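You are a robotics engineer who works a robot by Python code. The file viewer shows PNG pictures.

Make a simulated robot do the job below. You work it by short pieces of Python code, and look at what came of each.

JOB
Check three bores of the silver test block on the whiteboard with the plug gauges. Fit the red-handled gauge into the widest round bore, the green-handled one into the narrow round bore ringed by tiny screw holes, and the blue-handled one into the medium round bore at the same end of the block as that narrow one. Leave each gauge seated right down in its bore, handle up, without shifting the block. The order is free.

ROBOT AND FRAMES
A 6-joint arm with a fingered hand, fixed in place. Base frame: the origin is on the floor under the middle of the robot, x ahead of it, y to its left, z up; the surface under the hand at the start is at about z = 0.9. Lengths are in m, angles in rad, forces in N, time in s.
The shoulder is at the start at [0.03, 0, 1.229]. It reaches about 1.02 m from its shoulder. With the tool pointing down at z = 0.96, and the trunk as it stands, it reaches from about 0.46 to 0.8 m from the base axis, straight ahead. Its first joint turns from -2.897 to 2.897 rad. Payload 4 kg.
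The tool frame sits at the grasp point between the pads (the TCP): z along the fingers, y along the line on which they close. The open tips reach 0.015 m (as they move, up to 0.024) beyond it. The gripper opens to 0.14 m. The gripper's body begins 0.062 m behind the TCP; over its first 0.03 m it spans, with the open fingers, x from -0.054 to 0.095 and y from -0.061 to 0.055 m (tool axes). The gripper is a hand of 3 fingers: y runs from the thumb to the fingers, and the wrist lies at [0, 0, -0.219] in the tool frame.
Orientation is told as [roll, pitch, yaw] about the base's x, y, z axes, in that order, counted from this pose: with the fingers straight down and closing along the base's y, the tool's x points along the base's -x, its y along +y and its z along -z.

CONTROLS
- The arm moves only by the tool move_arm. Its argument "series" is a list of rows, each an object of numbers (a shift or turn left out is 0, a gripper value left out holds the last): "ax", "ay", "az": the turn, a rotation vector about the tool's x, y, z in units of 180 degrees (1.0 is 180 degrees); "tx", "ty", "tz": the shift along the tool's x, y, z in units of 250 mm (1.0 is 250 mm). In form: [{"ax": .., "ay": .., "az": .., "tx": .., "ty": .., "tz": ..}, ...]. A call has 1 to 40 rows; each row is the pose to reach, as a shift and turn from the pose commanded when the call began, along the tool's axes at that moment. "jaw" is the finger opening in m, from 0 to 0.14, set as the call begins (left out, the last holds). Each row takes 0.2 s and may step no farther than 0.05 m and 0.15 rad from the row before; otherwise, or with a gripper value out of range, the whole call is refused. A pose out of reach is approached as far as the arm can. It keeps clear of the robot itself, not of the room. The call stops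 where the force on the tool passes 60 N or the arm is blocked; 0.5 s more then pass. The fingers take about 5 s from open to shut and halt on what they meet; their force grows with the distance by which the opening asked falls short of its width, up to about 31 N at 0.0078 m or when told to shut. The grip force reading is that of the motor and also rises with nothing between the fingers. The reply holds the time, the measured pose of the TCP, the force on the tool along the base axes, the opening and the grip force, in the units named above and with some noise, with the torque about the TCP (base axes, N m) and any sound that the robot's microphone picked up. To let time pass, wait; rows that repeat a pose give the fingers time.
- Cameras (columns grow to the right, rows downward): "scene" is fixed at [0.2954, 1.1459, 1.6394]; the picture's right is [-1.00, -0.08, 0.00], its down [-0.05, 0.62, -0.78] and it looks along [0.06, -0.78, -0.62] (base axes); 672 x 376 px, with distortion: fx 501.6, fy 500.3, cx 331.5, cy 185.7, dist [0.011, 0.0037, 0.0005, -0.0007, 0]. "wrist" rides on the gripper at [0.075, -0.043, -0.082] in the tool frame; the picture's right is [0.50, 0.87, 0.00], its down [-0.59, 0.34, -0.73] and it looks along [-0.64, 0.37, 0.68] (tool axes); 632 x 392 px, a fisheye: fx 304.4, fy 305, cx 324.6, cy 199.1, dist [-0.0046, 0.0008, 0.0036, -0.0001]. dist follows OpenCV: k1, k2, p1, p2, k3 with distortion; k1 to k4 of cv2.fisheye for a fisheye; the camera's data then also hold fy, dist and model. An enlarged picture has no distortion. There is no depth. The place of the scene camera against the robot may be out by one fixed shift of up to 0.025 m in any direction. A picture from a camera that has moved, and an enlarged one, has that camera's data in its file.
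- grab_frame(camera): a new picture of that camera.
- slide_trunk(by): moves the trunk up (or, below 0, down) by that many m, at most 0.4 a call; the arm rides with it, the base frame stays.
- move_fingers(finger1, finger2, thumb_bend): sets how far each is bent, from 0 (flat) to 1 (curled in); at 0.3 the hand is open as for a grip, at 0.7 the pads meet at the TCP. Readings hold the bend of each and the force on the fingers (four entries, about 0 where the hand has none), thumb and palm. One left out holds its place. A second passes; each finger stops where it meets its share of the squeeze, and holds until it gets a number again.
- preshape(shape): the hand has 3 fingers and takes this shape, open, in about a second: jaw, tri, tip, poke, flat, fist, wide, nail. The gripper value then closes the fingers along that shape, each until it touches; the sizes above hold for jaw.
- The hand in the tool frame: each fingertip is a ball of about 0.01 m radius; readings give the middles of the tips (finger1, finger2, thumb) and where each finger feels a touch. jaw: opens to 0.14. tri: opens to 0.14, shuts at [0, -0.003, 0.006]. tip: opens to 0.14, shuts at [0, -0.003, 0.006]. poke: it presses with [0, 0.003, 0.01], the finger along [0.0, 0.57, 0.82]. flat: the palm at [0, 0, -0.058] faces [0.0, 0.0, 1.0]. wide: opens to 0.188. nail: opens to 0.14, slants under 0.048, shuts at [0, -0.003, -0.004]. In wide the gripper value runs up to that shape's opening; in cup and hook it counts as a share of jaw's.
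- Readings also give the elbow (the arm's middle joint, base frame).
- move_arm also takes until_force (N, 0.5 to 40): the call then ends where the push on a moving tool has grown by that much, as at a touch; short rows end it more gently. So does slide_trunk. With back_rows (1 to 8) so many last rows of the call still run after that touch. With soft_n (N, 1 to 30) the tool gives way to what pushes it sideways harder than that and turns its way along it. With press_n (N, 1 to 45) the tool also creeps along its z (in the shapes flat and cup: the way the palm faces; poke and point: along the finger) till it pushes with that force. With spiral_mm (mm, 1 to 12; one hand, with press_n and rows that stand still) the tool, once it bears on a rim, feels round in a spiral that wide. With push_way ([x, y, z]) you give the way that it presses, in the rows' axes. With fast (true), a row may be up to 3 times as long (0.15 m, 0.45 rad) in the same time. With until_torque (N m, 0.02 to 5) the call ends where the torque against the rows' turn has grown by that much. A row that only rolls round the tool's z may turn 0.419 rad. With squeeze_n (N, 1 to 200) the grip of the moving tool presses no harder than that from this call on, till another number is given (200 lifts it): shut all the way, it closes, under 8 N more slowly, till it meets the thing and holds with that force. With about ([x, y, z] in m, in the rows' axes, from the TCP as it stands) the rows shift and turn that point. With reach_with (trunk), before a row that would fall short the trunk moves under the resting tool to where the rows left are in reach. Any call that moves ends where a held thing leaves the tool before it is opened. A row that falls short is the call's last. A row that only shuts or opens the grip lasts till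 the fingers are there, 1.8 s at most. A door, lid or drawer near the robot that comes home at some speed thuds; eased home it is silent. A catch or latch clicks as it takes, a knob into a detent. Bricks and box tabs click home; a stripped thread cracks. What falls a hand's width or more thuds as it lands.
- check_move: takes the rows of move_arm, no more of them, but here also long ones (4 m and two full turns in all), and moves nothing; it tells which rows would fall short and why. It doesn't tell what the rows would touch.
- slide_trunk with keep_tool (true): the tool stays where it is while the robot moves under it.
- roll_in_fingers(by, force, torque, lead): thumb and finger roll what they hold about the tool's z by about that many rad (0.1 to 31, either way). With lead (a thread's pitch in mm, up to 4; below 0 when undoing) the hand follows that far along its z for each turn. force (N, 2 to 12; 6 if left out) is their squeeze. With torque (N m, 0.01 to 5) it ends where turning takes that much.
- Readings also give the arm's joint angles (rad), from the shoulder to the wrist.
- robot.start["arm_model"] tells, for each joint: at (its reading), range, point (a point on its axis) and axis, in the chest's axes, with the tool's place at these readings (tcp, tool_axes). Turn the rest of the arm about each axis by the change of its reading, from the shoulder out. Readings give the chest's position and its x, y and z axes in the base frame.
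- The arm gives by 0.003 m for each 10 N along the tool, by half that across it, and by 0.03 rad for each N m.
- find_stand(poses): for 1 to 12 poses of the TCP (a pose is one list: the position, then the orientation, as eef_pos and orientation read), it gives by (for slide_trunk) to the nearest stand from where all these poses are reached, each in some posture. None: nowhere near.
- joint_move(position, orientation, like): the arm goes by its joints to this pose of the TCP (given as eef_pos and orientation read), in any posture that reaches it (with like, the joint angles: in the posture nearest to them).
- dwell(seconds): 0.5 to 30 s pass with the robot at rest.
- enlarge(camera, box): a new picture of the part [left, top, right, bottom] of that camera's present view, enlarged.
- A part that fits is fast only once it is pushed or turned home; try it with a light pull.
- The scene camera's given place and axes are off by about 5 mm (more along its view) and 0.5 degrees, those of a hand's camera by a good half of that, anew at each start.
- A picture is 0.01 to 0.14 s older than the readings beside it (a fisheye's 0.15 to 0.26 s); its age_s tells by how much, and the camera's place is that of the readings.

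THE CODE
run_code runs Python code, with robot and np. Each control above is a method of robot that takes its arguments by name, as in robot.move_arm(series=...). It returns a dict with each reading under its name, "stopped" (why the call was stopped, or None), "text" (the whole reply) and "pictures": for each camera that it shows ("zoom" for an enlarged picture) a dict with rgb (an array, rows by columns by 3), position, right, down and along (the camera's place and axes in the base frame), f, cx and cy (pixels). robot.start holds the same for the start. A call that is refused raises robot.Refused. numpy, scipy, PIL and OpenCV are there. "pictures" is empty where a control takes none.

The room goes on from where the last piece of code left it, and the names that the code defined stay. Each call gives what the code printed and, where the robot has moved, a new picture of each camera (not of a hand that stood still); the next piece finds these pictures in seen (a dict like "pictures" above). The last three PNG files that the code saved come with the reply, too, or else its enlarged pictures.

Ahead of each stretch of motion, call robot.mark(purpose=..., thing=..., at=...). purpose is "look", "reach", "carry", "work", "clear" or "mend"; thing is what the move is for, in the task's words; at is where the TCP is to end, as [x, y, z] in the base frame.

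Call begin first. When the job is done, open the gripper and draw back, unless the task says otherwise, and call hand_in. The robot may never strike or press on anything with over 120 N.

Request:
begin()

```text
The code runs in /workdir/runs/start0.
clock: 0.0
eef_pos: [0.2699, 0.2578, 1.2006]
orientation: [0.001, -0.001, 0.0]
force: [-0.9, -0.7, -0.3]
wrist_torque: [-0.02, 0.0, -0.02]
width: 0.14
grasp_force: 0.1
shape: jaw
bend: [0.3, 0.3, 0.3]
finger forces: [0.0, 0.0, 0.0, 0.0, 0.0, 0.0]
fingertips: [[0.07, 0.0408, 0.0064], [-0.0701, 0.0402, 0.0059], [-0.0002, -0.0795, 0.0056]]
joint angles: [-0.822, -0.106, 0.0, 2.101, 0.0, 1.571, -0.749]
elbow: [0.0057, -0.0257, 1.5921]
trunk travel left (down, up): [-0.228, 0.362]
chest position: [0.0011, -0.0006, 1.2287]
chest axes: [[1.0, 0.0004, -0.0001], [-0.0004, 1.0, -0.0001], [0.0001, 0.0001, 1.0]]
at 0 s; pictures: scene, wrist
```

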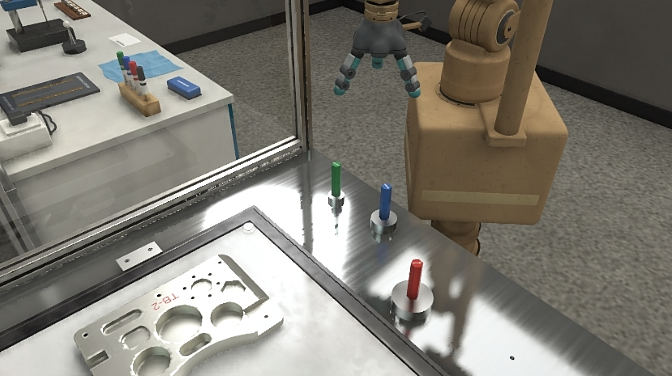

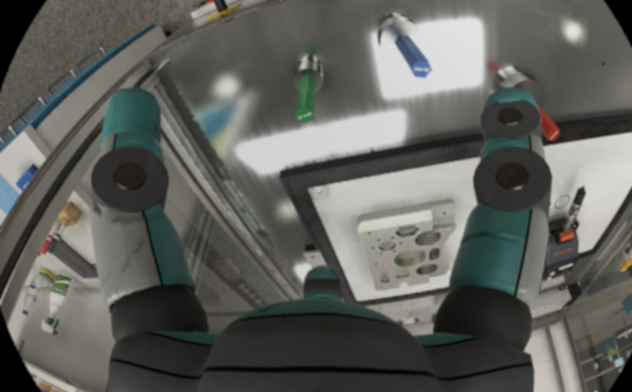

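```python
import cv2, json
from PIL import Image
s=robot.start
for k,v in s.items():
    if k not in('pictures','text'): print(k,v)
for c,p in s['pictures'].items():
    print(c,{k:v for k,v in p.items() if k!='rgb'})
z1=robot.enlarge(camera='scene',box=[60,235,300,376])
print({k:(v if k!='rgb' else v.shape) for k,v in z1['pictures']['zoom'].items()})
z2=robot.enlarge(camera='scene',box=[270,150,490,330])
z3=robot.enlarge(camera='wrist',box=[340,180,480,300])
```

```text
stopped None
clock 0.0
eef_pos [0.2699, 0.2578, 1.2006]
orientation [0.001, -0.001, 0.0]
force [-0.9, -0.7, -0.3]
wrist_torque [-0.02, 0.0, -0.02]
width 0.14
grasp_force 0.1
shape jaw
bend [0.3, 0.3, 0.3]
finger forces [0.0, 0.0, 0.0, 0.0, 0.0, 0.0]
fingertips [[0.07, 0.0408, 0.0064], [-0.0701, 0.0402, 0.0059], [-0.0002, -0.0795, 0.0056]]
joint angles [-0.822, -0.106, 0.0, 2.101, 0.0, 1.571, -0.749]
elbow [0.0057, -0.0257, 1.5921]
trunk travel left (down, up) [-0.228, 0.362]
chest position [0.0011, -0.0006, 1.2287]
chest axes [[1.0, 0.0004, -0.0001], [-0.0004, 1.0, -0.0001], [0.0001, 0.0001, 1.0]]
arm_model {'at': [-0.82257, -0.10577, 0.0, 2.10068, 0.0, 1.5708, -0.74857], 'range': [[-2.86234, 2.86234], [-0.90757, 1.46608], [0.0, 0.0], [0.48869, 2.9147], [-2.86234, 2.86234], [-2.00713, 2.00713], [-3.00197, 3.00197]], 'point': [[0.0299, -0.0001, -0.1654], [0.0299, -0.0001, 0.0002], [0.022, -0.0086, 0.1088], [0.0037, -0.0283, 0.3622], [0.201, 0.1842, 0.1924], [0.269, 0.2574, 0.1924], [0.2691, 0.2575, 0.1274]], 'axis': [[0.0001, 0.0001, -1.0], [0.0, 0.0, 0.0], [0.0, 0.0, 0.0], [0.0, 0.0, 0.0], [0.6804, 0.7329, 0.0001], [-0.7329, 0.6804, -0.0001], [0.0002, 0.0001, -1.0]], 'slides': [False, False, False, False, False, False, False], 'tcp': [0.2691, 0.2575, -0.0266], 'tool_axes': [[-1.0, -0.0004, -0.0002], [-0.0003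, 1.0, 0.0001], [0.0002, 0.0001, -1.0]]}
scene {'position': array([0.2954, 1.1459, 1.6394]), 'right': array([-0.9968, -0.0802,  0.    ]), 'down': array([-0.0497,  0.6182, -0.7845]), 'along': array([ 0.0629, -0.7819, -0.6202]), 'f': 501.6, 'cx': 331.5, 'cy': 185.7, 'fy': 500.3, 'dist': array([ 0.011 ,  0.0037,  0.0005, -0.0007,  0.    ]), 'model': 'radial', 'age_s': 0.016}
wrist {'position': array([0.1933, 0.2134, 1.2847]), 'right': array([-4.999e-01,  8.661e-01, -5.000e-04]), 'down': array([0.5875, 0.3395, 0.7346]), 'along': array([ 0.6364,  0.3669, -0.6785]), 'f': 304.4, 'cx': 324.6, 'cy': 199.1, 'fy': 305.0, 'dist': array([-0.0046,  0.0008,  0.0036, -0.0001]), 'model': 'fisheye', 'age_s': 0.243}
{'position': array([0.2954, 1.1459, 1.6394]), 'right': array([-0.9968, -0.0802,  0.    ]), 'down': array([-0.0497,  0.6182, -0.7845]), 'along': array([ 0.0629, -0.7819, -0.6202]), 'f': 1341.3, 'cx': 739.2, 'cy': -131.5, 'age_s': 0.016, 'rgb': (378, 672, 3)}
at 0 s; pictures: 002_zoom.png, 003_zoom.png, 004_zoom.png
```

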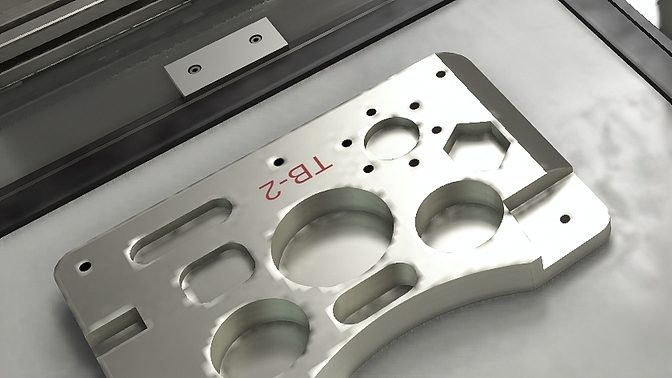

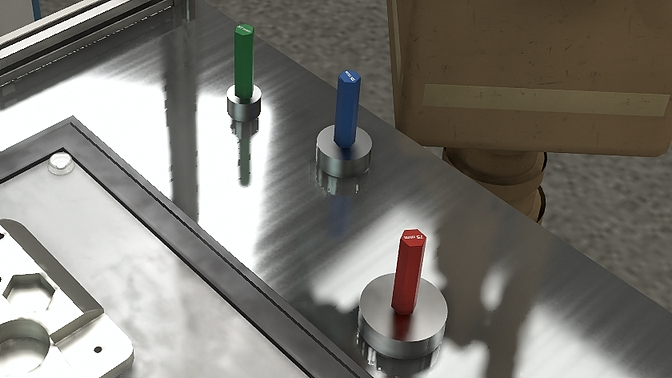

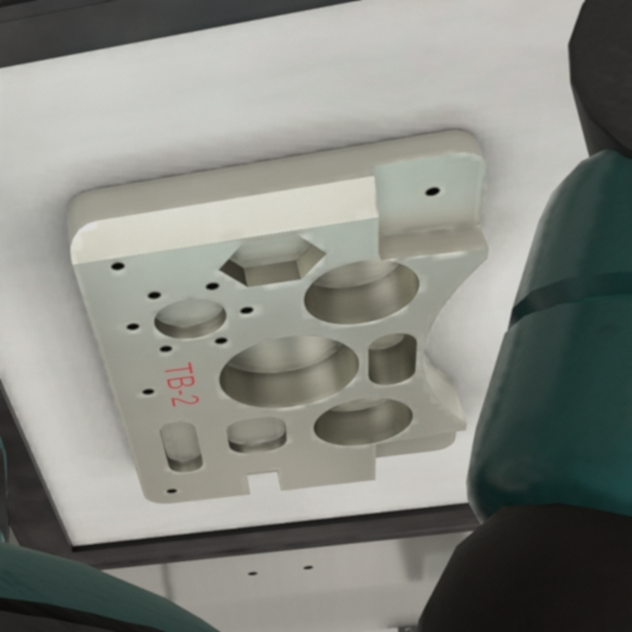

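```python
import pickle
Z={}
def zoom(name,cam,box,show=True):
    p=robot.enlarge(camera=cam,box=[int(b) for b in box])['pictures']['zoom']
    Z[name]=p
    print(name,{k:(v if k!='rgb' else v.shape) for k,v in p.items()})
    return p
def save(name,rgb): Image.fromarray(np.asarray(rgb).astype(np.uint8)).save(name+'.png')
Z['s_block']=z1['pictures']['zoom'];Z['s_g']=z2['pictures']['zoom'];Z['w_block']=z3['pictures']['zoom']
print({k:(v if k!='rgb' else v.shape) for k,v in Z['w_block'].items()})
zoom('s_red','scene',[350,252,480,326])
zoom('s_blue','scene',[328,178,440,241])
zoom('s_green','scene',[280,155,392,218])
```

```text
{'position': array([0.1933, 0.2134, 1.2847]), 'right': array([-4.999e-01,  8.661e-01, -5.000e-04]), 'down': array([0.5875, 0.3395, 0.7346]), 'along': array([ 0.6364,  0.3669, -0.6785]), 'f': 1181.8, 'cx': -59.8, 'cy': 132.4, 'age_s': 0.243, 'rgb': (632, 632, 3)}
s_red {'position': array([0.2954, 1.1459, 1.6394]), 'right': array([-0.9968, -0.0802,  0.    ]), 'down': array([-0.0497,  0.6182, -0.7845]), 'along': array([ 0.0629, -0.7819, -0.6202]), 'f': 2555.2, 'cx': -89.3, 'cy': -338.1, 'age_s': 0.016, 'rgb': (378, 672, 3)}
s_blue {'position': array([0.2954, 1.1459, 1.6394]), 'right': array([-0.9968, -0.0802,  0.    ]), 'down': array([-0.0497,  0.6182, -0.7845]), 'along': array([ 0.0629, -0.7819, -0.6202]), 'f': 2996.9, 'cx': 22.1, 'cy': 46.3, 'age_s': 0.016, 'rgb': (378, 672, 3)}
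s_green {'position': array([0.2954, 1.1459, 1.6394]), 'right': array([-0.9968, -0.0802,  0.    ]), 'down': array([-0.0497,  0.6182, -0.7845]), 'along': array([ 0.0629, -0.7819, -0.6202]), 'f': 3000.7, 'cx': 308.8, 'cy': 183.8, 'age_s': 0.016, 'rgb': (378, 672, 3)}
at 0 s; pictures: 005_zoom.png, 006_zoom.png, 007_zoom.png
```

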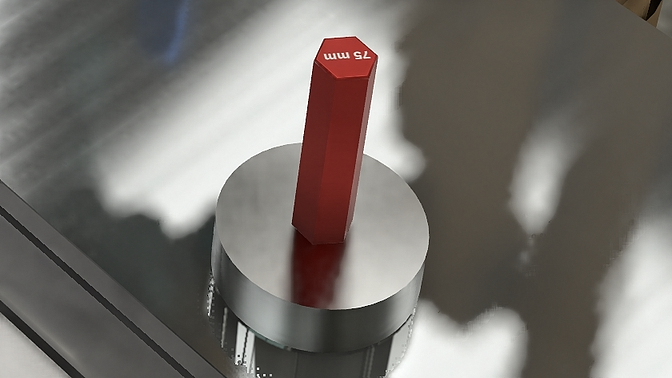

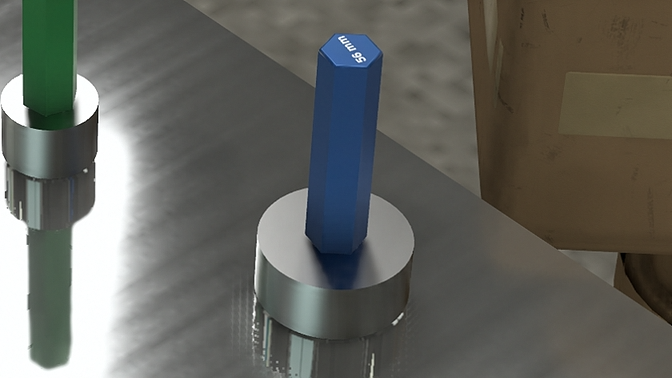

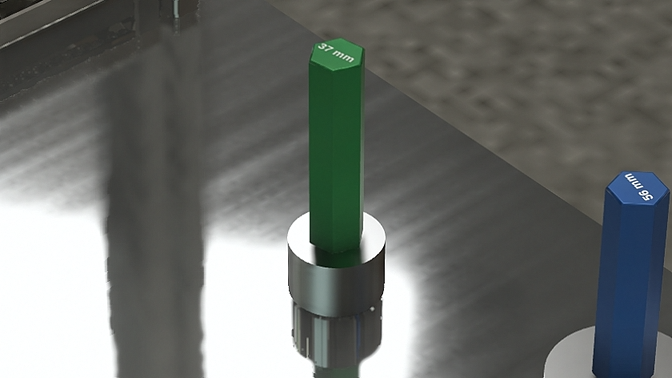

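```python
zoom('w_red','wrist',[475,50,575,150])
zoom('w_blue','wrist',[360,0,450,90])
zoom('w_green','wrist',[265,40,355,130])
```

```text
w_red {'position': array([0.1933, 0.2134, 1.2847]), 'right': array([-4.999e-01,  8.661e-01, -5.000e-04]), 'down': array([0.5875, 0.3395, 0.7346]), 'along': array([ 0.6364,  0.3669, -0.6785]), 'f': 933.1, 'cx': -508.3, 'cy': 737.3, 'age_s': 0.243, 'rgb': (632, 632, 3)}
w_blue {'position': array([0.1933, 0.2134, 1.2847]), 'right': array([-4.999e-01,  8.661e-01, -5.000e-04]), 'down': array([0.5875, 0.3395, 0.7346]), 'along': array([ 0.6364,  0.3669, -0.6785]), 'f': 1406.1, 'cx': -136.2, 'cy': 1160.1, 'age_s': 0.243, 'rgb': (632, 632, 3)}
w_green {'position': array([0.1933, 0.2134, 1.2847]), 'right': array([-4.999e-01,  8.661e-01, -5.000e-04]), 'down': array([0.5875, 0.3395, 0.7346]), 'along': array([ 0.6364,  0.3669, -0.6785]), 'f': 1788.4, 'cx': 412.9, 'cy': 1044.1, 'age_s': 0.243, 'rgb': (632, 632, 3)}
at 0 s; pictures: 008_zoom.png, 009_zoom.png, 010_zoom.png
```

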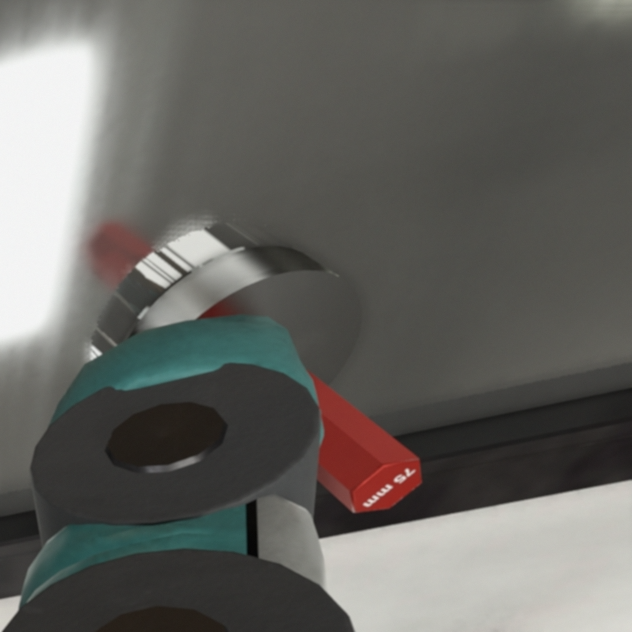

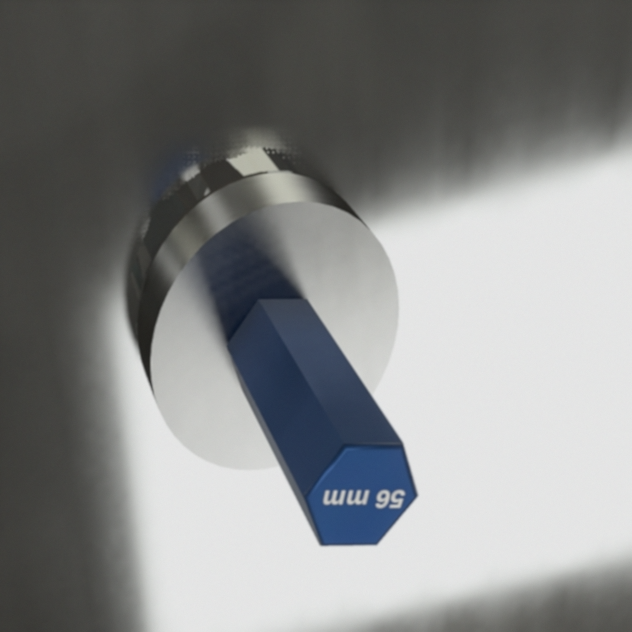

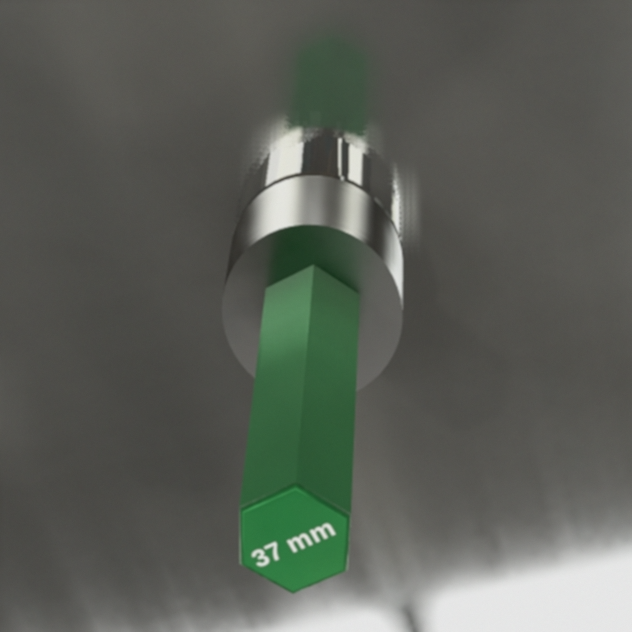

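```python
def ray(p,uv):
    d=np.array(p['along'])+np.array(p['right'])*(uv[0]-p['cx'])/p['f']+np.array(p['down'])*(uv[1]-p['cy'])/p.get('fy',p['f'])
    return np.array(p['position']),d/np.linalg.norm(d)
def proj(p,X):
    X=np.asarray(X,float); d=X-np.array(p['position'])
    z=d@np.array(p['along'])
    return np.stack([p['cx']+p['f']*(d@np.array(p['right']))/z,p['cy']+p.get('fy',p['f'])*(d@np.array(p['down']))/z],-1)
def onz(p,uv,z):
    o,d=ray(p,uv); return o+d*(z-o[2])/d[2]
def tri(obs):
    A=np.zeros((3,3));b=np.zeros(3);rs=[ray(p,uv) for p,uv in obs]
    for o,d in rs:
        M=np.eye(3)-np.outer(d,d);A+=M;b+=M@o
    X=np.linalg.solve(A,b)
    return X,[ ((np.eye(3)-np.outer(d,d))@(o-X)).round(4) for o,d in rs]
np.set_printoptions(precision=4,suppress=True,linewidth=160)
pairs={'red':[('s_red',(346,57)),('w_red',(387,486))],
'blue':[('s_blue',(350.5,50)),('w_blue',(361.5,495))],
'green':[('s_green',(337,54)),('w_green',(294.5,538))],
'blue_disc':[('s_blue',(336,238)),('w_blue',(274,335))],
'green_disc':[('s_green',(336.5,237)),('w_green',(313,312))],
'h1':[('s_block',(441,73.5)),('w_block',(118,266))],
'h2':[('s_block',(566,218.5)),('w_block',(432.5,191))],
'h3':[('s_block',(278.5,161.5)),('w_block',(148,391.5))],
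'h4':[('s_block',(85,266.5)),('w_block',(171.5,491))],
'r1':[('s_block',(414.5,105.5)),('w_block',(154,295))],
'r2':[('s_block',(371.5,112)),('w_block',(133,326.5))],
'r3':[('s_block',(346.5,143)),('w_block',(166,349))],
'r4':[('s_block',(368.5,169)),('w_block',(221,341))],
'r5':[('s_block',(414,162.5)),('w_block',(246.5,310))],
'r6':[('s_block',(436.5,129.5)),('w_block',(212.5,286))],
}
for k,v in pairs.items():
    print(k,*tri([(Z[n],uv) for n,uv in v]))
```

```text
red [0.1957 0.5551 1.0135] [array([ 0.0029, -0.0002, -0.0003]), array([-0.0029,  0.0002,  0.0003])]
blue [0.2451 0.3493 1.0122] [array([ 0.0035, -0.0005,  0.0004]), array([-0.0035,  0.0005, -0.0004])]
green [0.3526 0.2792 1.0098] [array([ 0.0025, -0.0007,  0.0012]), array([-0.0025,  0.0007, -0.0012])]
blue_disc [0.2441 0.3486 0.9267] [array([ 0.0038, -0.0005,  0.0003]), array([-0.0038,  0.0005, -0.0003])]
green_disc [0.3521 0.2788 0.9253] [array([ 0.0027, -0.0007,  0.0011]), array([-0.0027,  0.0007, -0.0011])]
h1 [0.5535 0.5191 0.9451] [array([ 0.0013, -0.0005,  0.0009]), array([-0.0013,  0.0005, -0.0009])]
h2 [0.4469 0.6232 0.9315] [array([ 0.0017, -0.0004,  0.0007]), array([-0.0017,  0.0004, -0.0007])]
h3 [0.64   0.6036 0.9449] [array([ 0.001 , -0.0004,  0.0008]), array([-0.001 ,  0.0004, -0.0008])]
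h4 [0.7296 0.691  0.9447] [array([ 0.0006, -0.0003,  0.0006]), array([-0.0006,  0.0003, -0.0006])]
r1 [0.5642 0.5493 0.945 ] [array([ 0.0012, -0.0005,  0.0009]), array([-0.0012,  0.0005, -0.0009])]
r2 [0.5919 0.5572 0.945 ] [array([ 0.001 , -0.0004,  0.0008]), array([-0.001 ,  0.0004, -0.0008])]
r3 [0.6003 0.5851 0.9451] [array([ 0.0011, -0.0004,  0.0008]), array([-0.0011,  0.0004, -0.0008])]
r4 [0.5794 0.6051 0.9452] [array([ 0.0011, -0.0004,  0.0007]), array([-0.0011,  0.0004, -0.0007])]
r5 [0.5511 0.5977 0.9452] [array([ 0.0013, -0.0005,  0.0009]), array([-0.0013,  0.0005, -0.0009])]
r6 [0.5435 0.5692 0.9453] [array([ 0.0014, -0.0005,  0.0009]), array([-0.0014,  0.0005, -0.0009])]
at 0 s; pictures: none, as the robot has not moved
```

```python
w=robot.grab_frame(camera='wrist')['pictures']['wrist']
sc=robot.grab_frame(camera='scene')['pictures']['scene']
save('w_big',cv2.resize(w['rgb'],None,fx=2,fy=2,interpolation=cv2.INTER_CUBIC))
save('s_big',cv2.resize(sc['rgb'],None,fx=2,fy=2,interpolation=cv2.INTER_CUBIC))
S0=sc
for uv in [(305,152),(0,285),(150,222),(255,207),(440,376),(672,376),(0,340)]:
    print(uv,onz(sc,uv,0.9))
poses=[[0.352,0.279,0.97,0,0,0],[0.245,0.349,0.97,0,0,0],[0.196,0.555,0.97,0,0,0],[0.572,0.577,0.99,0,0,0],[0.59,0.66,0.98,0,0,0],[0.51,0.63,0.98,0,0,0],[0.59,0.66,1.1,0,0,0],[0.245,0.349,1.1,0,0,0]]
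print(robot.find_stand(poses=poses))
for p in poses: print(p,robot.find_stand(poses=[p])['text'])
```

```text
(305, 152) [0.4504 0.0782 0.9   ]
(0, 285) [0.9737 0.5682 0.9   ]
(150, 222) [0.754  0.3728 0.9   ]
(255, 207) [0.5361 0.305  0.9   ]
(440, 376) [0.1573 0.6918 0.9   ]
(672, 376) [-0.2138  0.662   0.9   ]
(0, 340) [0.9012 0.6843 0.9   ]
{'stopped': None, 'text': 'by: None', 'by': None, 'pictures': {}}
[0.352, 0.279, 0.97, 0, 0, 0] by: 0.0
[0.245, 0.349, 0.97, 0, 0, 0] by: 0.0
[0.196, 0.555, 0.97, 0, 0, 0] by: 0.0
[0.572, 0.577, 0.99, 0, 0, 0] by: None
[0.59, 0.66, 0.98, 0, 0, 0] by: None
[0.51, 0.63, 0.98, 0, 0, 0] by: None
[0.59, 0.66, 1.1, 0, 0, 0] by: None
[0.245, 0.349, 1.1, 0, 0, 0] by: 0.0
at 0 s; pictures: scene, wrist, w_big.png, s_big.png
```

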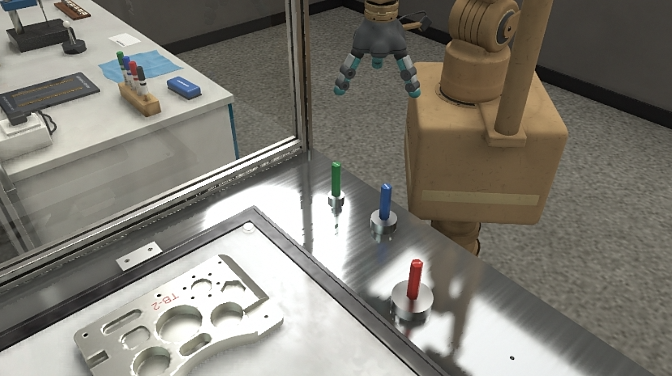

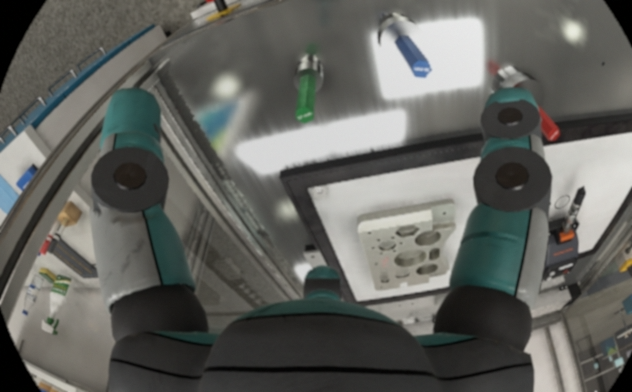

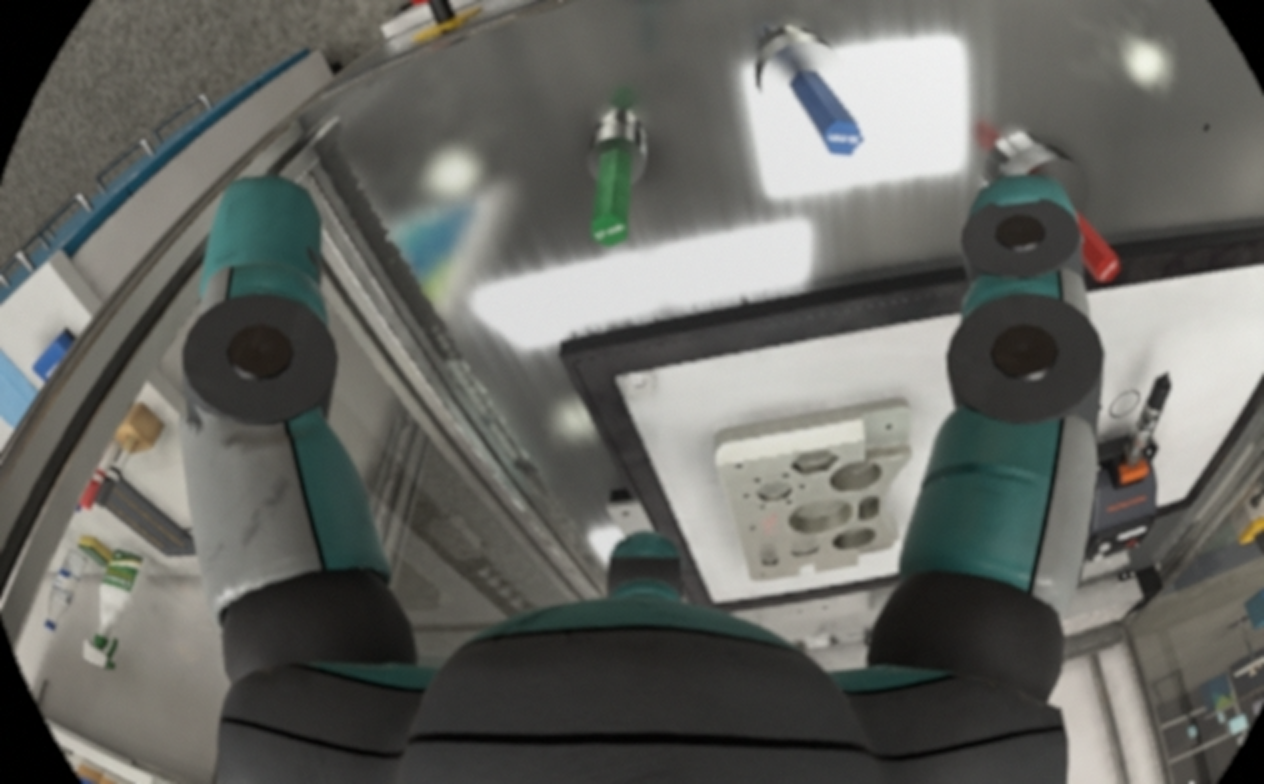

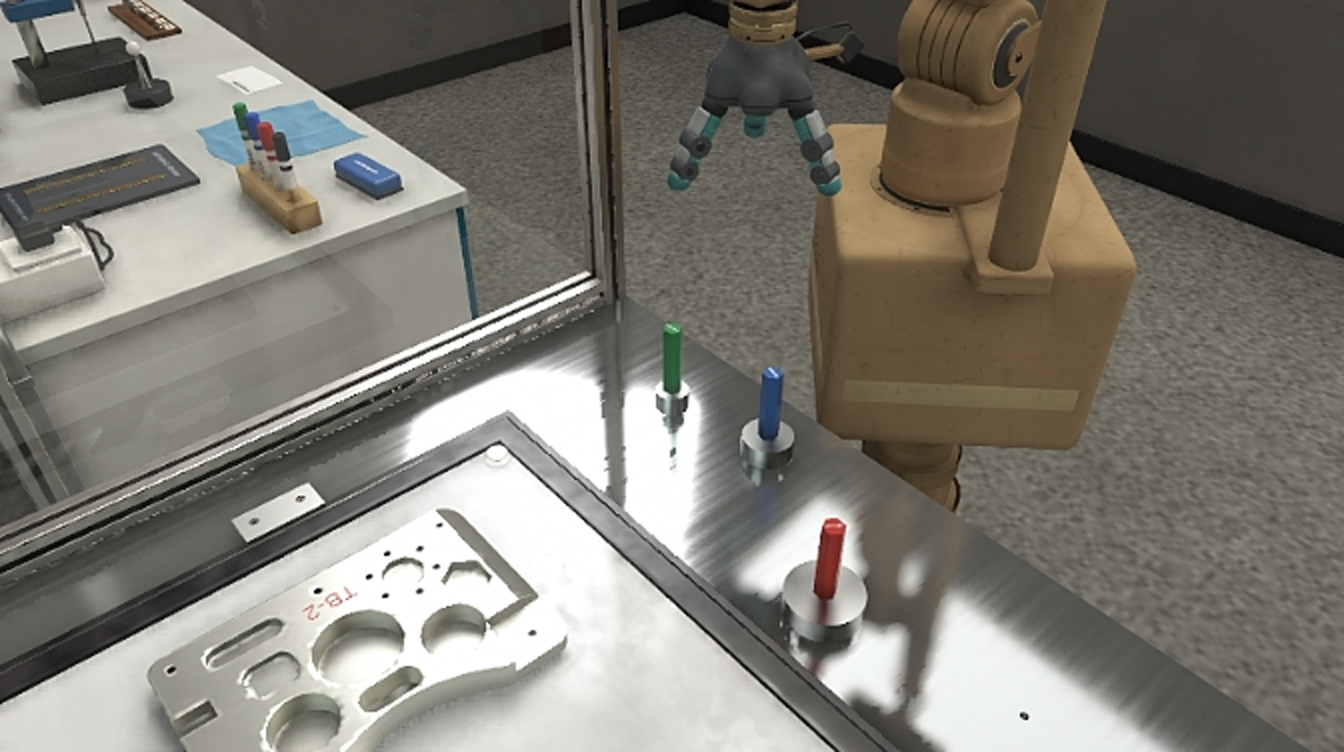

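```python
zoom('s_narrow','scene',[146,252,258,315])
zoom('s_wide','scene',[124,290,236,353])
zoom('s_med','scene',[178,283,290,346])
for n,uv in [('wide',(333,238)),('narrow',(391.5,137)),('med',(459.5,216))]:
    X=onz(Z['s_block'],uv,0.945);print(n,X,np.hypot(X[0]-0.031,X[1]))
from scipy.spatial.transform import Rotation as Rot
R0=np.diag([-1.,1,-1])
def R_of(rpy): return Rot.from_euler('xyz',rpy).as_matrix()@R0
def rpy_of(R): return Rot.from_matrix(R@R0).as_euler('xyz')
def R_lean(az,th):
    az=np.radians(az);th=np.radians(th)
    o=np.array([np.cos(az),np.sin(az),0]);u=np.array([0,0,1.])
    x=o*np.cos(th)+u*np.sin(th);z=o*np.sin(th)-u*np.cos(th)
    return np.stack([x,np.cross(z,x),z],1)
def fs(p,R): return robot.find_stand(poses=[list(map(float,p))+list(map(float,rpy_of(R)))])['by']
for n,p in [('wide',(0.592,0.655,1.01)),('wide_hi',(0.592,0.655,1.06)),('narrow',(0.572,0.577,1.02)),('med',(0.512,0.632,1.01)),('red',(0.196,0.555,0.99)),('blue',(0.245,0.349,0.99)),('green',(0.352,0.279,0.99))]:
    az=np.degrees(np.arctan2(p[1],p[0]-0.031))
    print(n,round(az,1),[(th,fs(p,R_lean(az,th))) for th in (0,5,10,15,20,25,30,35,45,55)])
```

```text
s_narrow {'position': array([0.2954, 1.1459, 1.6394]), 'right': array([-0.9968, -0.0802,  0.    ]), 'down': array([-0.0497,  0.6182, -0.7845]), 'along': array([ 0.0629, -0.7819, -0.6202]), 'f': 3000.7, 'cx': 1108.5, 'cy': -396.6, 'age_s': 0.016, 'rgb': (378, 672, 3)}
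s_wide {'position': array([0.2954, 1.1459, 1.6394]), 'right': array([-0.9968, -0.0802,  0.    ]), 'down': array([-0.0497,  0.6182, -0.7845]), 'along': array([ 0.0629, -0.7819, -0.6202]), 'f': 3000.7, 'cx': 1239.3, 'cy': -623.1, 'age_s': 0.016, 'rgb': (378, 672, 3)}
s_med {'position': array([0.2954, 1.1459, 1.6394]), 'right': array([-0.9968, -0.0802,  0.    ]), 'down': array([-0.0497,  0.6182, -0.7845]), 'along': array([ 0.0629, -0.7819, -0.6202]), 'f': 3000.7, 'cx': 917.6, 'cy': -582.0, 'age_s': 0.016, 'rgb': (378, 672, 3)}
wide [0.5869 0.6582 0.945 ] 0.8615817764997566
narrow [0.5736 0.5765 0.945 ] 0.7916407548969809
med [0.5129 0.6357 0.945 ] 0.7976931364332684
wide 49.4 [(0, None), (5, None), (10, None), (15, None), (20, None), (25, None), (30, 0.0), (35, 0.0), (45, 0.0), (55, 0.0)]
wide_hi 49.4 [(0, None), (5, None), (10, None), (15, None), (20, None), (25, None), (30, 0.0), (35, 0.0), (45, 0.0), (55, 0.0)]
narrow 46.8 [(0, None), (5, None), (10, 0.0), (15, 0.0), (20, 0.0), (25, 0.0), (30, 0.0), (35, 0.0), (45, 0.0), (55, 0.0)]
med 52.7 [(0, None), (5, None), (10, 0.0), (15, 0.0), (20, 0.0), (25, 0.0), (30, 0.0), (35, 0.0), (45, 0.0), (55, 0.0)]
red 73.4 [(0, 0.0), (5, 0.0), (10, 0.0), (15, 0.0), (20, 0.0), (25, 0.0), (30, 0.0), (35, 0.0), (45, -0.2), (55, -0.1)]
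blue 58.5 [(0, 0.0), (5, 0.0), (10, -0.1), (15, -0.1), (20, -0.1), (25, -0.1), (30, -0.1), (35, -0.1), (45, -0.2), (55, -0.2)]
green 41.0 [(0, 0.0), (5, 0.0), (10, 0.0), (15, -0.1), (20, -0.1), (25, -0.1), (30, -0.1), (35, -0.1), (45, -0.2), (55, -0.2)]
at 0 s; pictures: scene, wrist, 023_zoom.png, 024_zoom.png, 025_zoom.png
```

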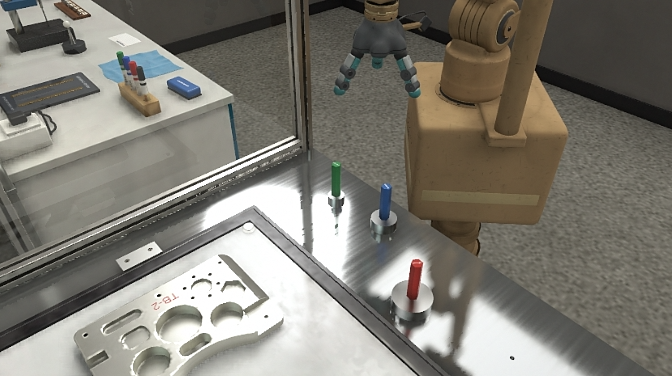

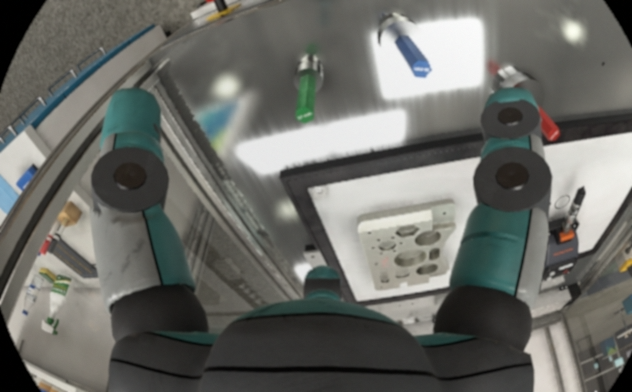

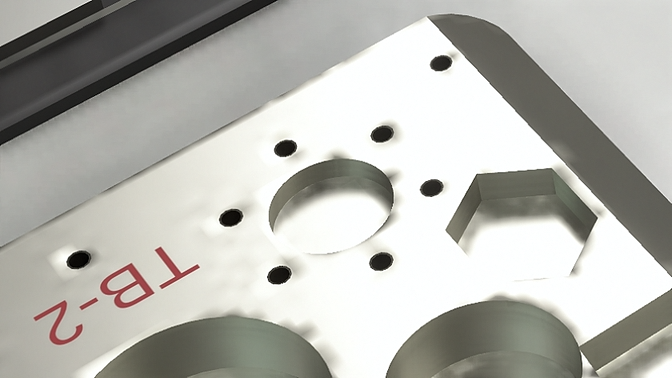

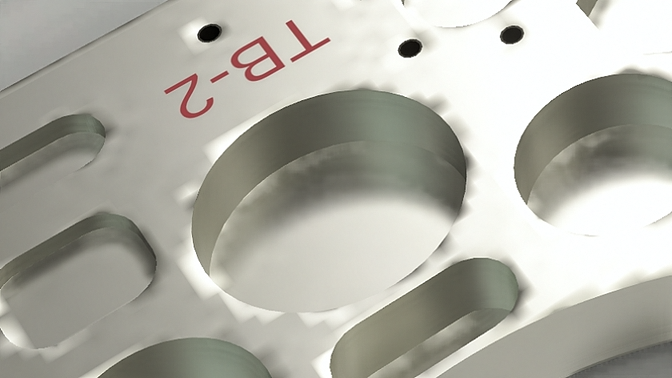

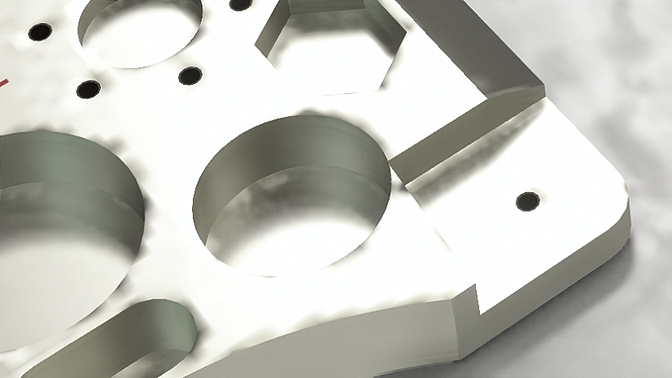

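```python
from scipy.optimize import least_squares
from scipy.ndimage import map_coordinates, gaussian_filter
def circ(c,r,ang,n=(0,0,1)):
    n=np.array(n,float);n/=np.linalg.norm(n)
    a=np.array([1.,0,0]);a-=n*(a@n);a/=np.linalg.norm(a);b=np.cross(n,a)
    return np.array(c)+r*(np.outer(np.cos(ang),a)+np.outer(np.sin(ang),b))
def edges_at(p,uv,nr,w=5,thr=4,sig=0.8):
    im=gaussian_filter(p['rgb'].astype(float),(sig,sig,0))
    t=np.arange(-w,w+0.01,0.25);out=[]
    H,W=im.shape[:2]
    for q,n in zip(uv,nr):
        P=q+np.outer(t,n)
        if P.min()<1 or P[:,0].max()>W-2 or P[:,1].max()>H-2: continue
        v=np.stack([map_coordinates(im[...,k],[P[:,1],P[:,0]],order=1) for k in range(3)],1)
        g=np.linalg.norm(gaussian_filter(np.gradient(v,0.25,axis=0),(1.5,0)),axis=1)/1.73
        i=g.argmax()
        if g[i]<thr or i<1 or i>len(t)-2: continue
        d=0.5*(g[i-1]-g[i+1])/(g[i-1]-2*g[i]+g[i+1]-1e-9)
        out.append(q+(t[i]+d*0.25)*n)
    return np.array(out).reshape(-1,2)
def circ_edges(p,c,r,ang,w=5,thr=4,n=(0,0,1)):
    uv=proj(p,circ(c,r,ang,n));tg=proj(p,circ(c,r,ang+1e-3,n))-uv
    tg/=np.linalg.norm(tg,axis=1)[:,None]
    return edges_at(p,uv,np.stack([tg[:,1],-tg[:,0]],1),w,thr)
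def fit_circ(p,c,r,a0=0,a1=360,ws=(8,4,2.5),thr=5,fixr=False):
    c=np.array(c,float);ang=np.radians(np.arange(a0,a1,2.))
    for w in ws:
        e=circ_edges(p,c,r,ang,w,thr)
        P=np.array([onz(p,q,c[2])[:2] for q in e])
        f=lambda x:(np.linalg.norm(P-x[:2],axis=1)-(r if fixr else x[2]))*1000
        s_=least_squares(f,[c[0],c[1],r],loss='cauchy',f_scale=0.15,x_scale=1e-3)
        c[:2]=s_.x[:2];r=r if fixr else s_.x[2]
    return c,r,np.median(abs(s_.fun)),e[abs(s_.fun)<0.4]
def draw(p,curves=(),pts=(),k=2):
    im=cv2.resize(p['rgb'],None,fx=k,fy=k,interpolation=cv2.INTER_CUBIC).copy()
    cols=[(255,0,255),(0,255,255),(255,200,0),(0,255,0),(255,0,0)]
    for i,C in enumerate(curves):
        uv=(proj(p,C)+0.5)*k-0.5
        cv2.polylines(im,[(uv*16).astype(np.int32)],False,cols[i%5],1,cv2.LINE_AA,4)
    for q in pts: cv2.circle(im,tuple((((np.array(q)+.5)*k-.5)*16).astype(int)),24,(255,0,0),-1,cv2.LINE_AA,4)
    return im
A360=np.radians(np.arange(0,361,4.))
E={}
for n,c,r in [('s_wide',(0.5869,0.6582,0.945),0.038),('s_narrow',(0.5736,0.5765,0.945),0.019),('s_med',(0.5129,0.6357,0.945),0.0285)]:
    c,r,m,e=fit_circ(Z[n],c,r);E[n]=e;print(n,c,2*r,m,len(e))
    # depth
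    best=[]
    g=gaussian_filter(Z[n]['rgb'].astype(float).mean(2),0.8);gm=np.hypot(*np.gradient(g))
    for d in np.arange(0.004,0.035,0.0005):
        uv=proj(Z[n],circ(c-[0,0,d],r,np.radians(np.arange(-110,-10,2.))))
        best.append((map_coordinates(gm,[uv[:,1],uv[:,0]],order=1).mean().round(1),round(d,4)))
    print(sorted(best)[-4:])
    c2,r2,m,e=fit_circ(Z['w_block'],c+[-0.003,0,0],r,ws=(6,3,2));print('  wrist',c2,2*r2,m,len(e))
for n,uv,r in [('s_red',(322,225),0.0375),('s_blue',(336,238),0.028),('s_green',(336.5,237),0.0185),('w_blue',(274,335),0.028),('w_green',(313,312),0.0185)]:
    c,r,m,e=fit_circ(Z[n],onz(Z[n],uv,0.926),r);E[n]=e;print(n,c,2*r,m,len(e))
    if n=='s_red': save('a',draw(Z[n],[circ(c,r,A360),circ(c-[0,0,0.025],r,A360)],e))
hexs={'s_red':[(324,39),(356,36.5),(378,54.5),(370,76),(336,79),(314,60)],
'w_blue':[(343,445),(401,443),(418,494),(378,545),(322,545),(305,497)],
'w_green':[(296,483),(350,512),(347,568),(293,593),(241,565),(242,509)]}
for n,v in hexs.items():
    P=np.array([onz(Z[n],q,1.011) for q in v]);c=P.mean(0);d=P-c
    a=np.arctan2(d[:,1],d[:,0])
    print(n,c,np.linalg.norm(d,axis=1),'vertex az',np.degrees(np.angle(np.exp(6j*a).mean())/6)%60)
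```

```text
s_wide [0.5878 0.6562 0.945 ] 0.07407949419886954 0.07258409236266666 158
[(np.float64(2.3), np.float64(0.0245)), (np.float64(4.7), np.float64(0.0235)), (np.float64(7.3), np.float64(0.0225)), (np.float64(10.7), np.float64(0.023))]
  wrist [0.5841 0.6569 0.945 ] 0.07388296106762963 0.12255319725122671 146
s_narrow [0.5734 0.5768 0.945 ] 0.036365696123813344 0.06045974395762002 159
[(np.float64(12.7), np.float64(0.016)), (np.float64(13.5), np.float64(0.0145)), (np.float64(14.1), np.float64(0.0155)), (np.float64(14.2), np.float64(0.015))]
  wrist [0.5694 0.5774 0.945 ] 0.03631692526510201 0.0669081419633049 156
s_med [0.5131 0.6349 0.945 ] 0.05525596790832129 0.055434715850953206 150
[(np.float64(3.0), np.float64(0.0285)), (np.float64(4.1), np.float64(0.0235)), (np.float64(5.8), np.float64(0.0225)), (np.float64(8.4), np.float64(0.023))]
  wrist [0.5091 0.6364 0.945 ] 0.05519544975333545 0.095228269644837 170
s_red [0.1979 0.5525 0.926 ] 0.0743952478896309 0.061358616623388706 154
s_blue [0.2481 0.3461 0.926 ] 0.05543116549779965 0.0558998105398955 145
s_green [0.355  0.2775 0.926 ] 0.036598143915917765 0.05420817282596711 138
w_blue [0.242  0.3502 0.926 ] 0.055909653278071146 0.035342754952139704 128
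w_green [0.3494 0.2793 0.926 ] 0.03693279554891611 0.022896861450939776 107
s_red [0.1982 0.5529 1.011 ] [0.0104 0.0104 0.0108 0.0106 0.0107 0.0109] vertex az 10.92647827909701
w_blue [0.2419 0.3502 1.011 ] [0.0108 0.0107 0.0107 0.011  0.0107 0.0106] vertex az 1.6927527169855345
w_green [0.3488 0.2795 1.011 ] [0.0107 0.011  0.0105 0.0108 0.0109 0.0105] vertex az 26.923328682017686
at 0 s; pictures: a.png
```

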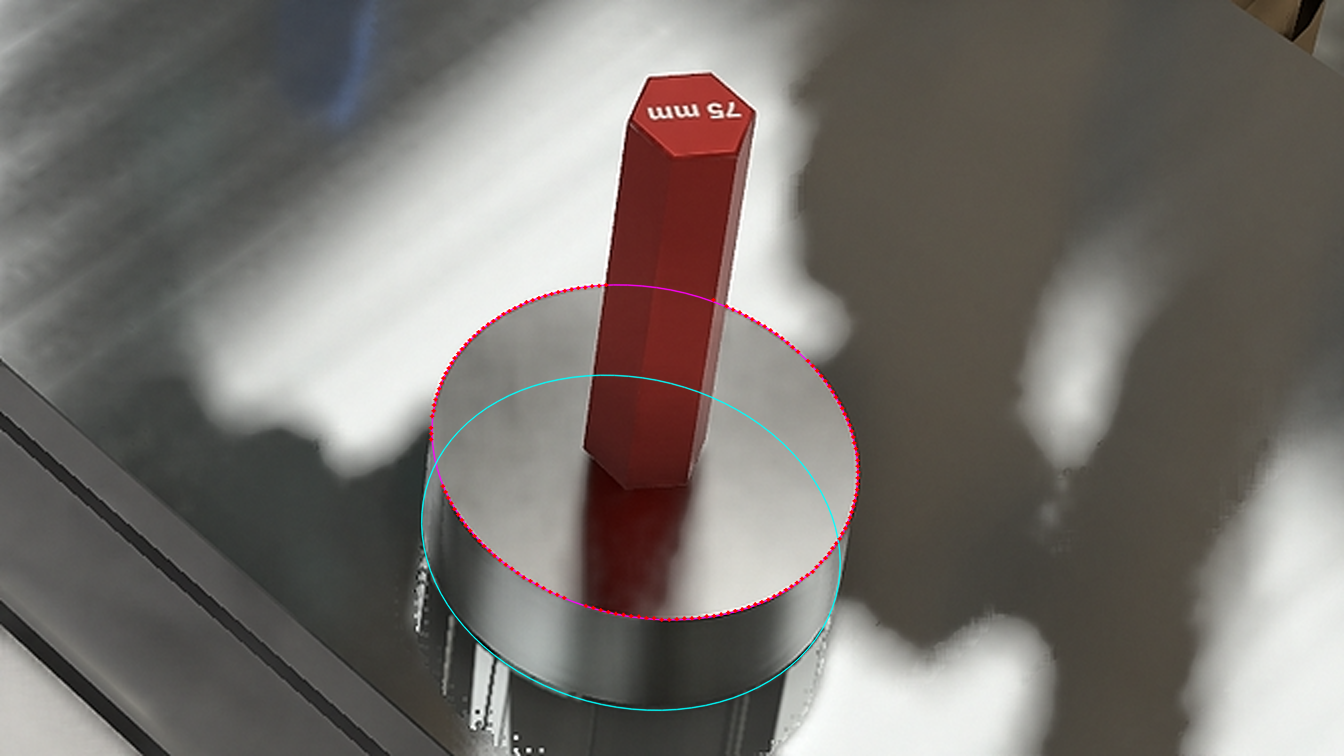

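```python
zoom('s_spot','scene',[456,313,568,376])
zoom('w_spot','wrist',[565,30,631,96])
zoom('s_corner','scene',[196,190,308,253])
zoom('w_corner','wrist',[268,140,358,230])
zoom('s_hang','scene',[84,225,196,288])
zoom('s_far','scene',[60,313,172,376])
zoom('w_block2','wrist',[354,192,460,298])
zoom('s_hand','scene',[280,0,480,112])
def tile(names,h=378):
    ims=[cv2.resize(Z[n]['rgb'],None,fx=1,fy=1) for n in names]
    H=max(i.shape[0] for i in ims)
    return np.hstack([np.pad(i,((0,H-i.shape[0]),(0,0),(0,0))) for i in ims])
save('a',tile(['s_spot','w_spot']));save('b',tile(['s_corner','w_corner']));save('c',tile(['s_hand','w_block2']))
g=robot.grab_frame(camera='wrist');print({k:v for k,v in g.items() if k!='pictures'})
```

```text
s_spot {'position': array([0.2954, 1.1459, 1.6394]), 'right': array([-0.9968, -0.0802,  0.    ]), 'down': array([-0.0497,  0.6182, -0.7845]), 'along': array([ 0.0629, -0.7819, -0.6202]), 'f': 3000.7, 'cx': -741.5, 'cy': -760.7, 'age_s': 0.016, 'rgb': (378, 672, 3)}
w_spot {'position': array([0.1933, 0.2134, 1.2847]), 'right': array([-0.4999,  0.8661, -0.0005]), 'down': array([0.5875, 0.3395, 0.7346]), 'along': array([ 0.6364,  0.3669, -0.6785]), 'f': 374.7, 'cx': -171.5, 'cy': 803.2, 'age_s': 0.243, 'rgb': (632, 632, 3)}
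s_corner {'position': array([0.2954, 1.1459, 1.6394]), 'right': array([-0.9968, -0.0802,  0.    ]), 'down': array([-0.0497,  0.6182, -0.7845]), 'along': array([ 0.0629, -0.7819, -0.6202]), 'f': 3000.7, 'cx': 810.8, 'cy': -25.8, 'age_s': 0.016, 'rgb': (378, 672, 3)}
w_corner {'position': array([0.1933, 0.2134, 1.2847]), 'right': array([-0.4999,  0.8661, -0.0005]), 'down': array([0.5875, 0.3395, 0.7346]), 'along': array([ 0.6364,  0.3669, -0.6785]), 'f': 2089.5, 'cx': 398.4, 'cy': 416.2, 'age_s': 0.243, 'rgb': (632, 632, 3)}
s_hang {'position': array([0.2954, 1.1459, 1.6394]), 'right': array([-0.9968, -0.0802,  0.    ]), 'down': array([-0.0497,  0.6182, -0.7845]), 'along': array([ 0.0629, -0.7819, -0.6202]), 'f': 2996.9, 'cx': 1476.2, 'cy': -234.1, 'age_s': 0.016, 'rgb': (378, 672, 3)}
s_far {'position': array([0.2954, 1.1459, 1.6394]), 'right': array([-0.9968, -0.0802,  0.    ]), 'down': array([-0.0497,  0.6182, -0.7845]), 'along': array([ 0.0629, -0.7819, -0.6202]), 'f': 3000.7, 'cx': 1618.1, 'cy': -759.1, 'age_s': 0.016, 'rgb': (378, 672, 3)}
w_block2 {'position': array([0.1933, 0.2134, 1.2847]), 'right': array([-0.4999,  0.8661, -0.0005]), 'down': array([0.5875, 0.3395, 0.7346]), 'along': array([ 0.6364,  0.3669, -0.6785]), 'f': 1580.5, 'cx': -153.4, 'cy': 49.6, 'age_s': 0.243, 'rgb': (632, 632, 3)}
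s_hand {'position': array([0.2954, 1.1459, 1.6394]), 'right': array([-0.9968, -0.0802,  0.    ]), 'down': array([-0.0497,  0.6182, -0.7845]), 'along': array([ 0.0629, -0.7819, -0.6202]), 'f': 1686.4, 'cx': 172.9, 'cy': 625.5, 'age_s': 0.016, 'rgb': (378, 672, 3)}
{'stopped': None, 'text': 'taken', 'taken': ''}
at 0 s; pictures: a.png, b.png, c.png
```

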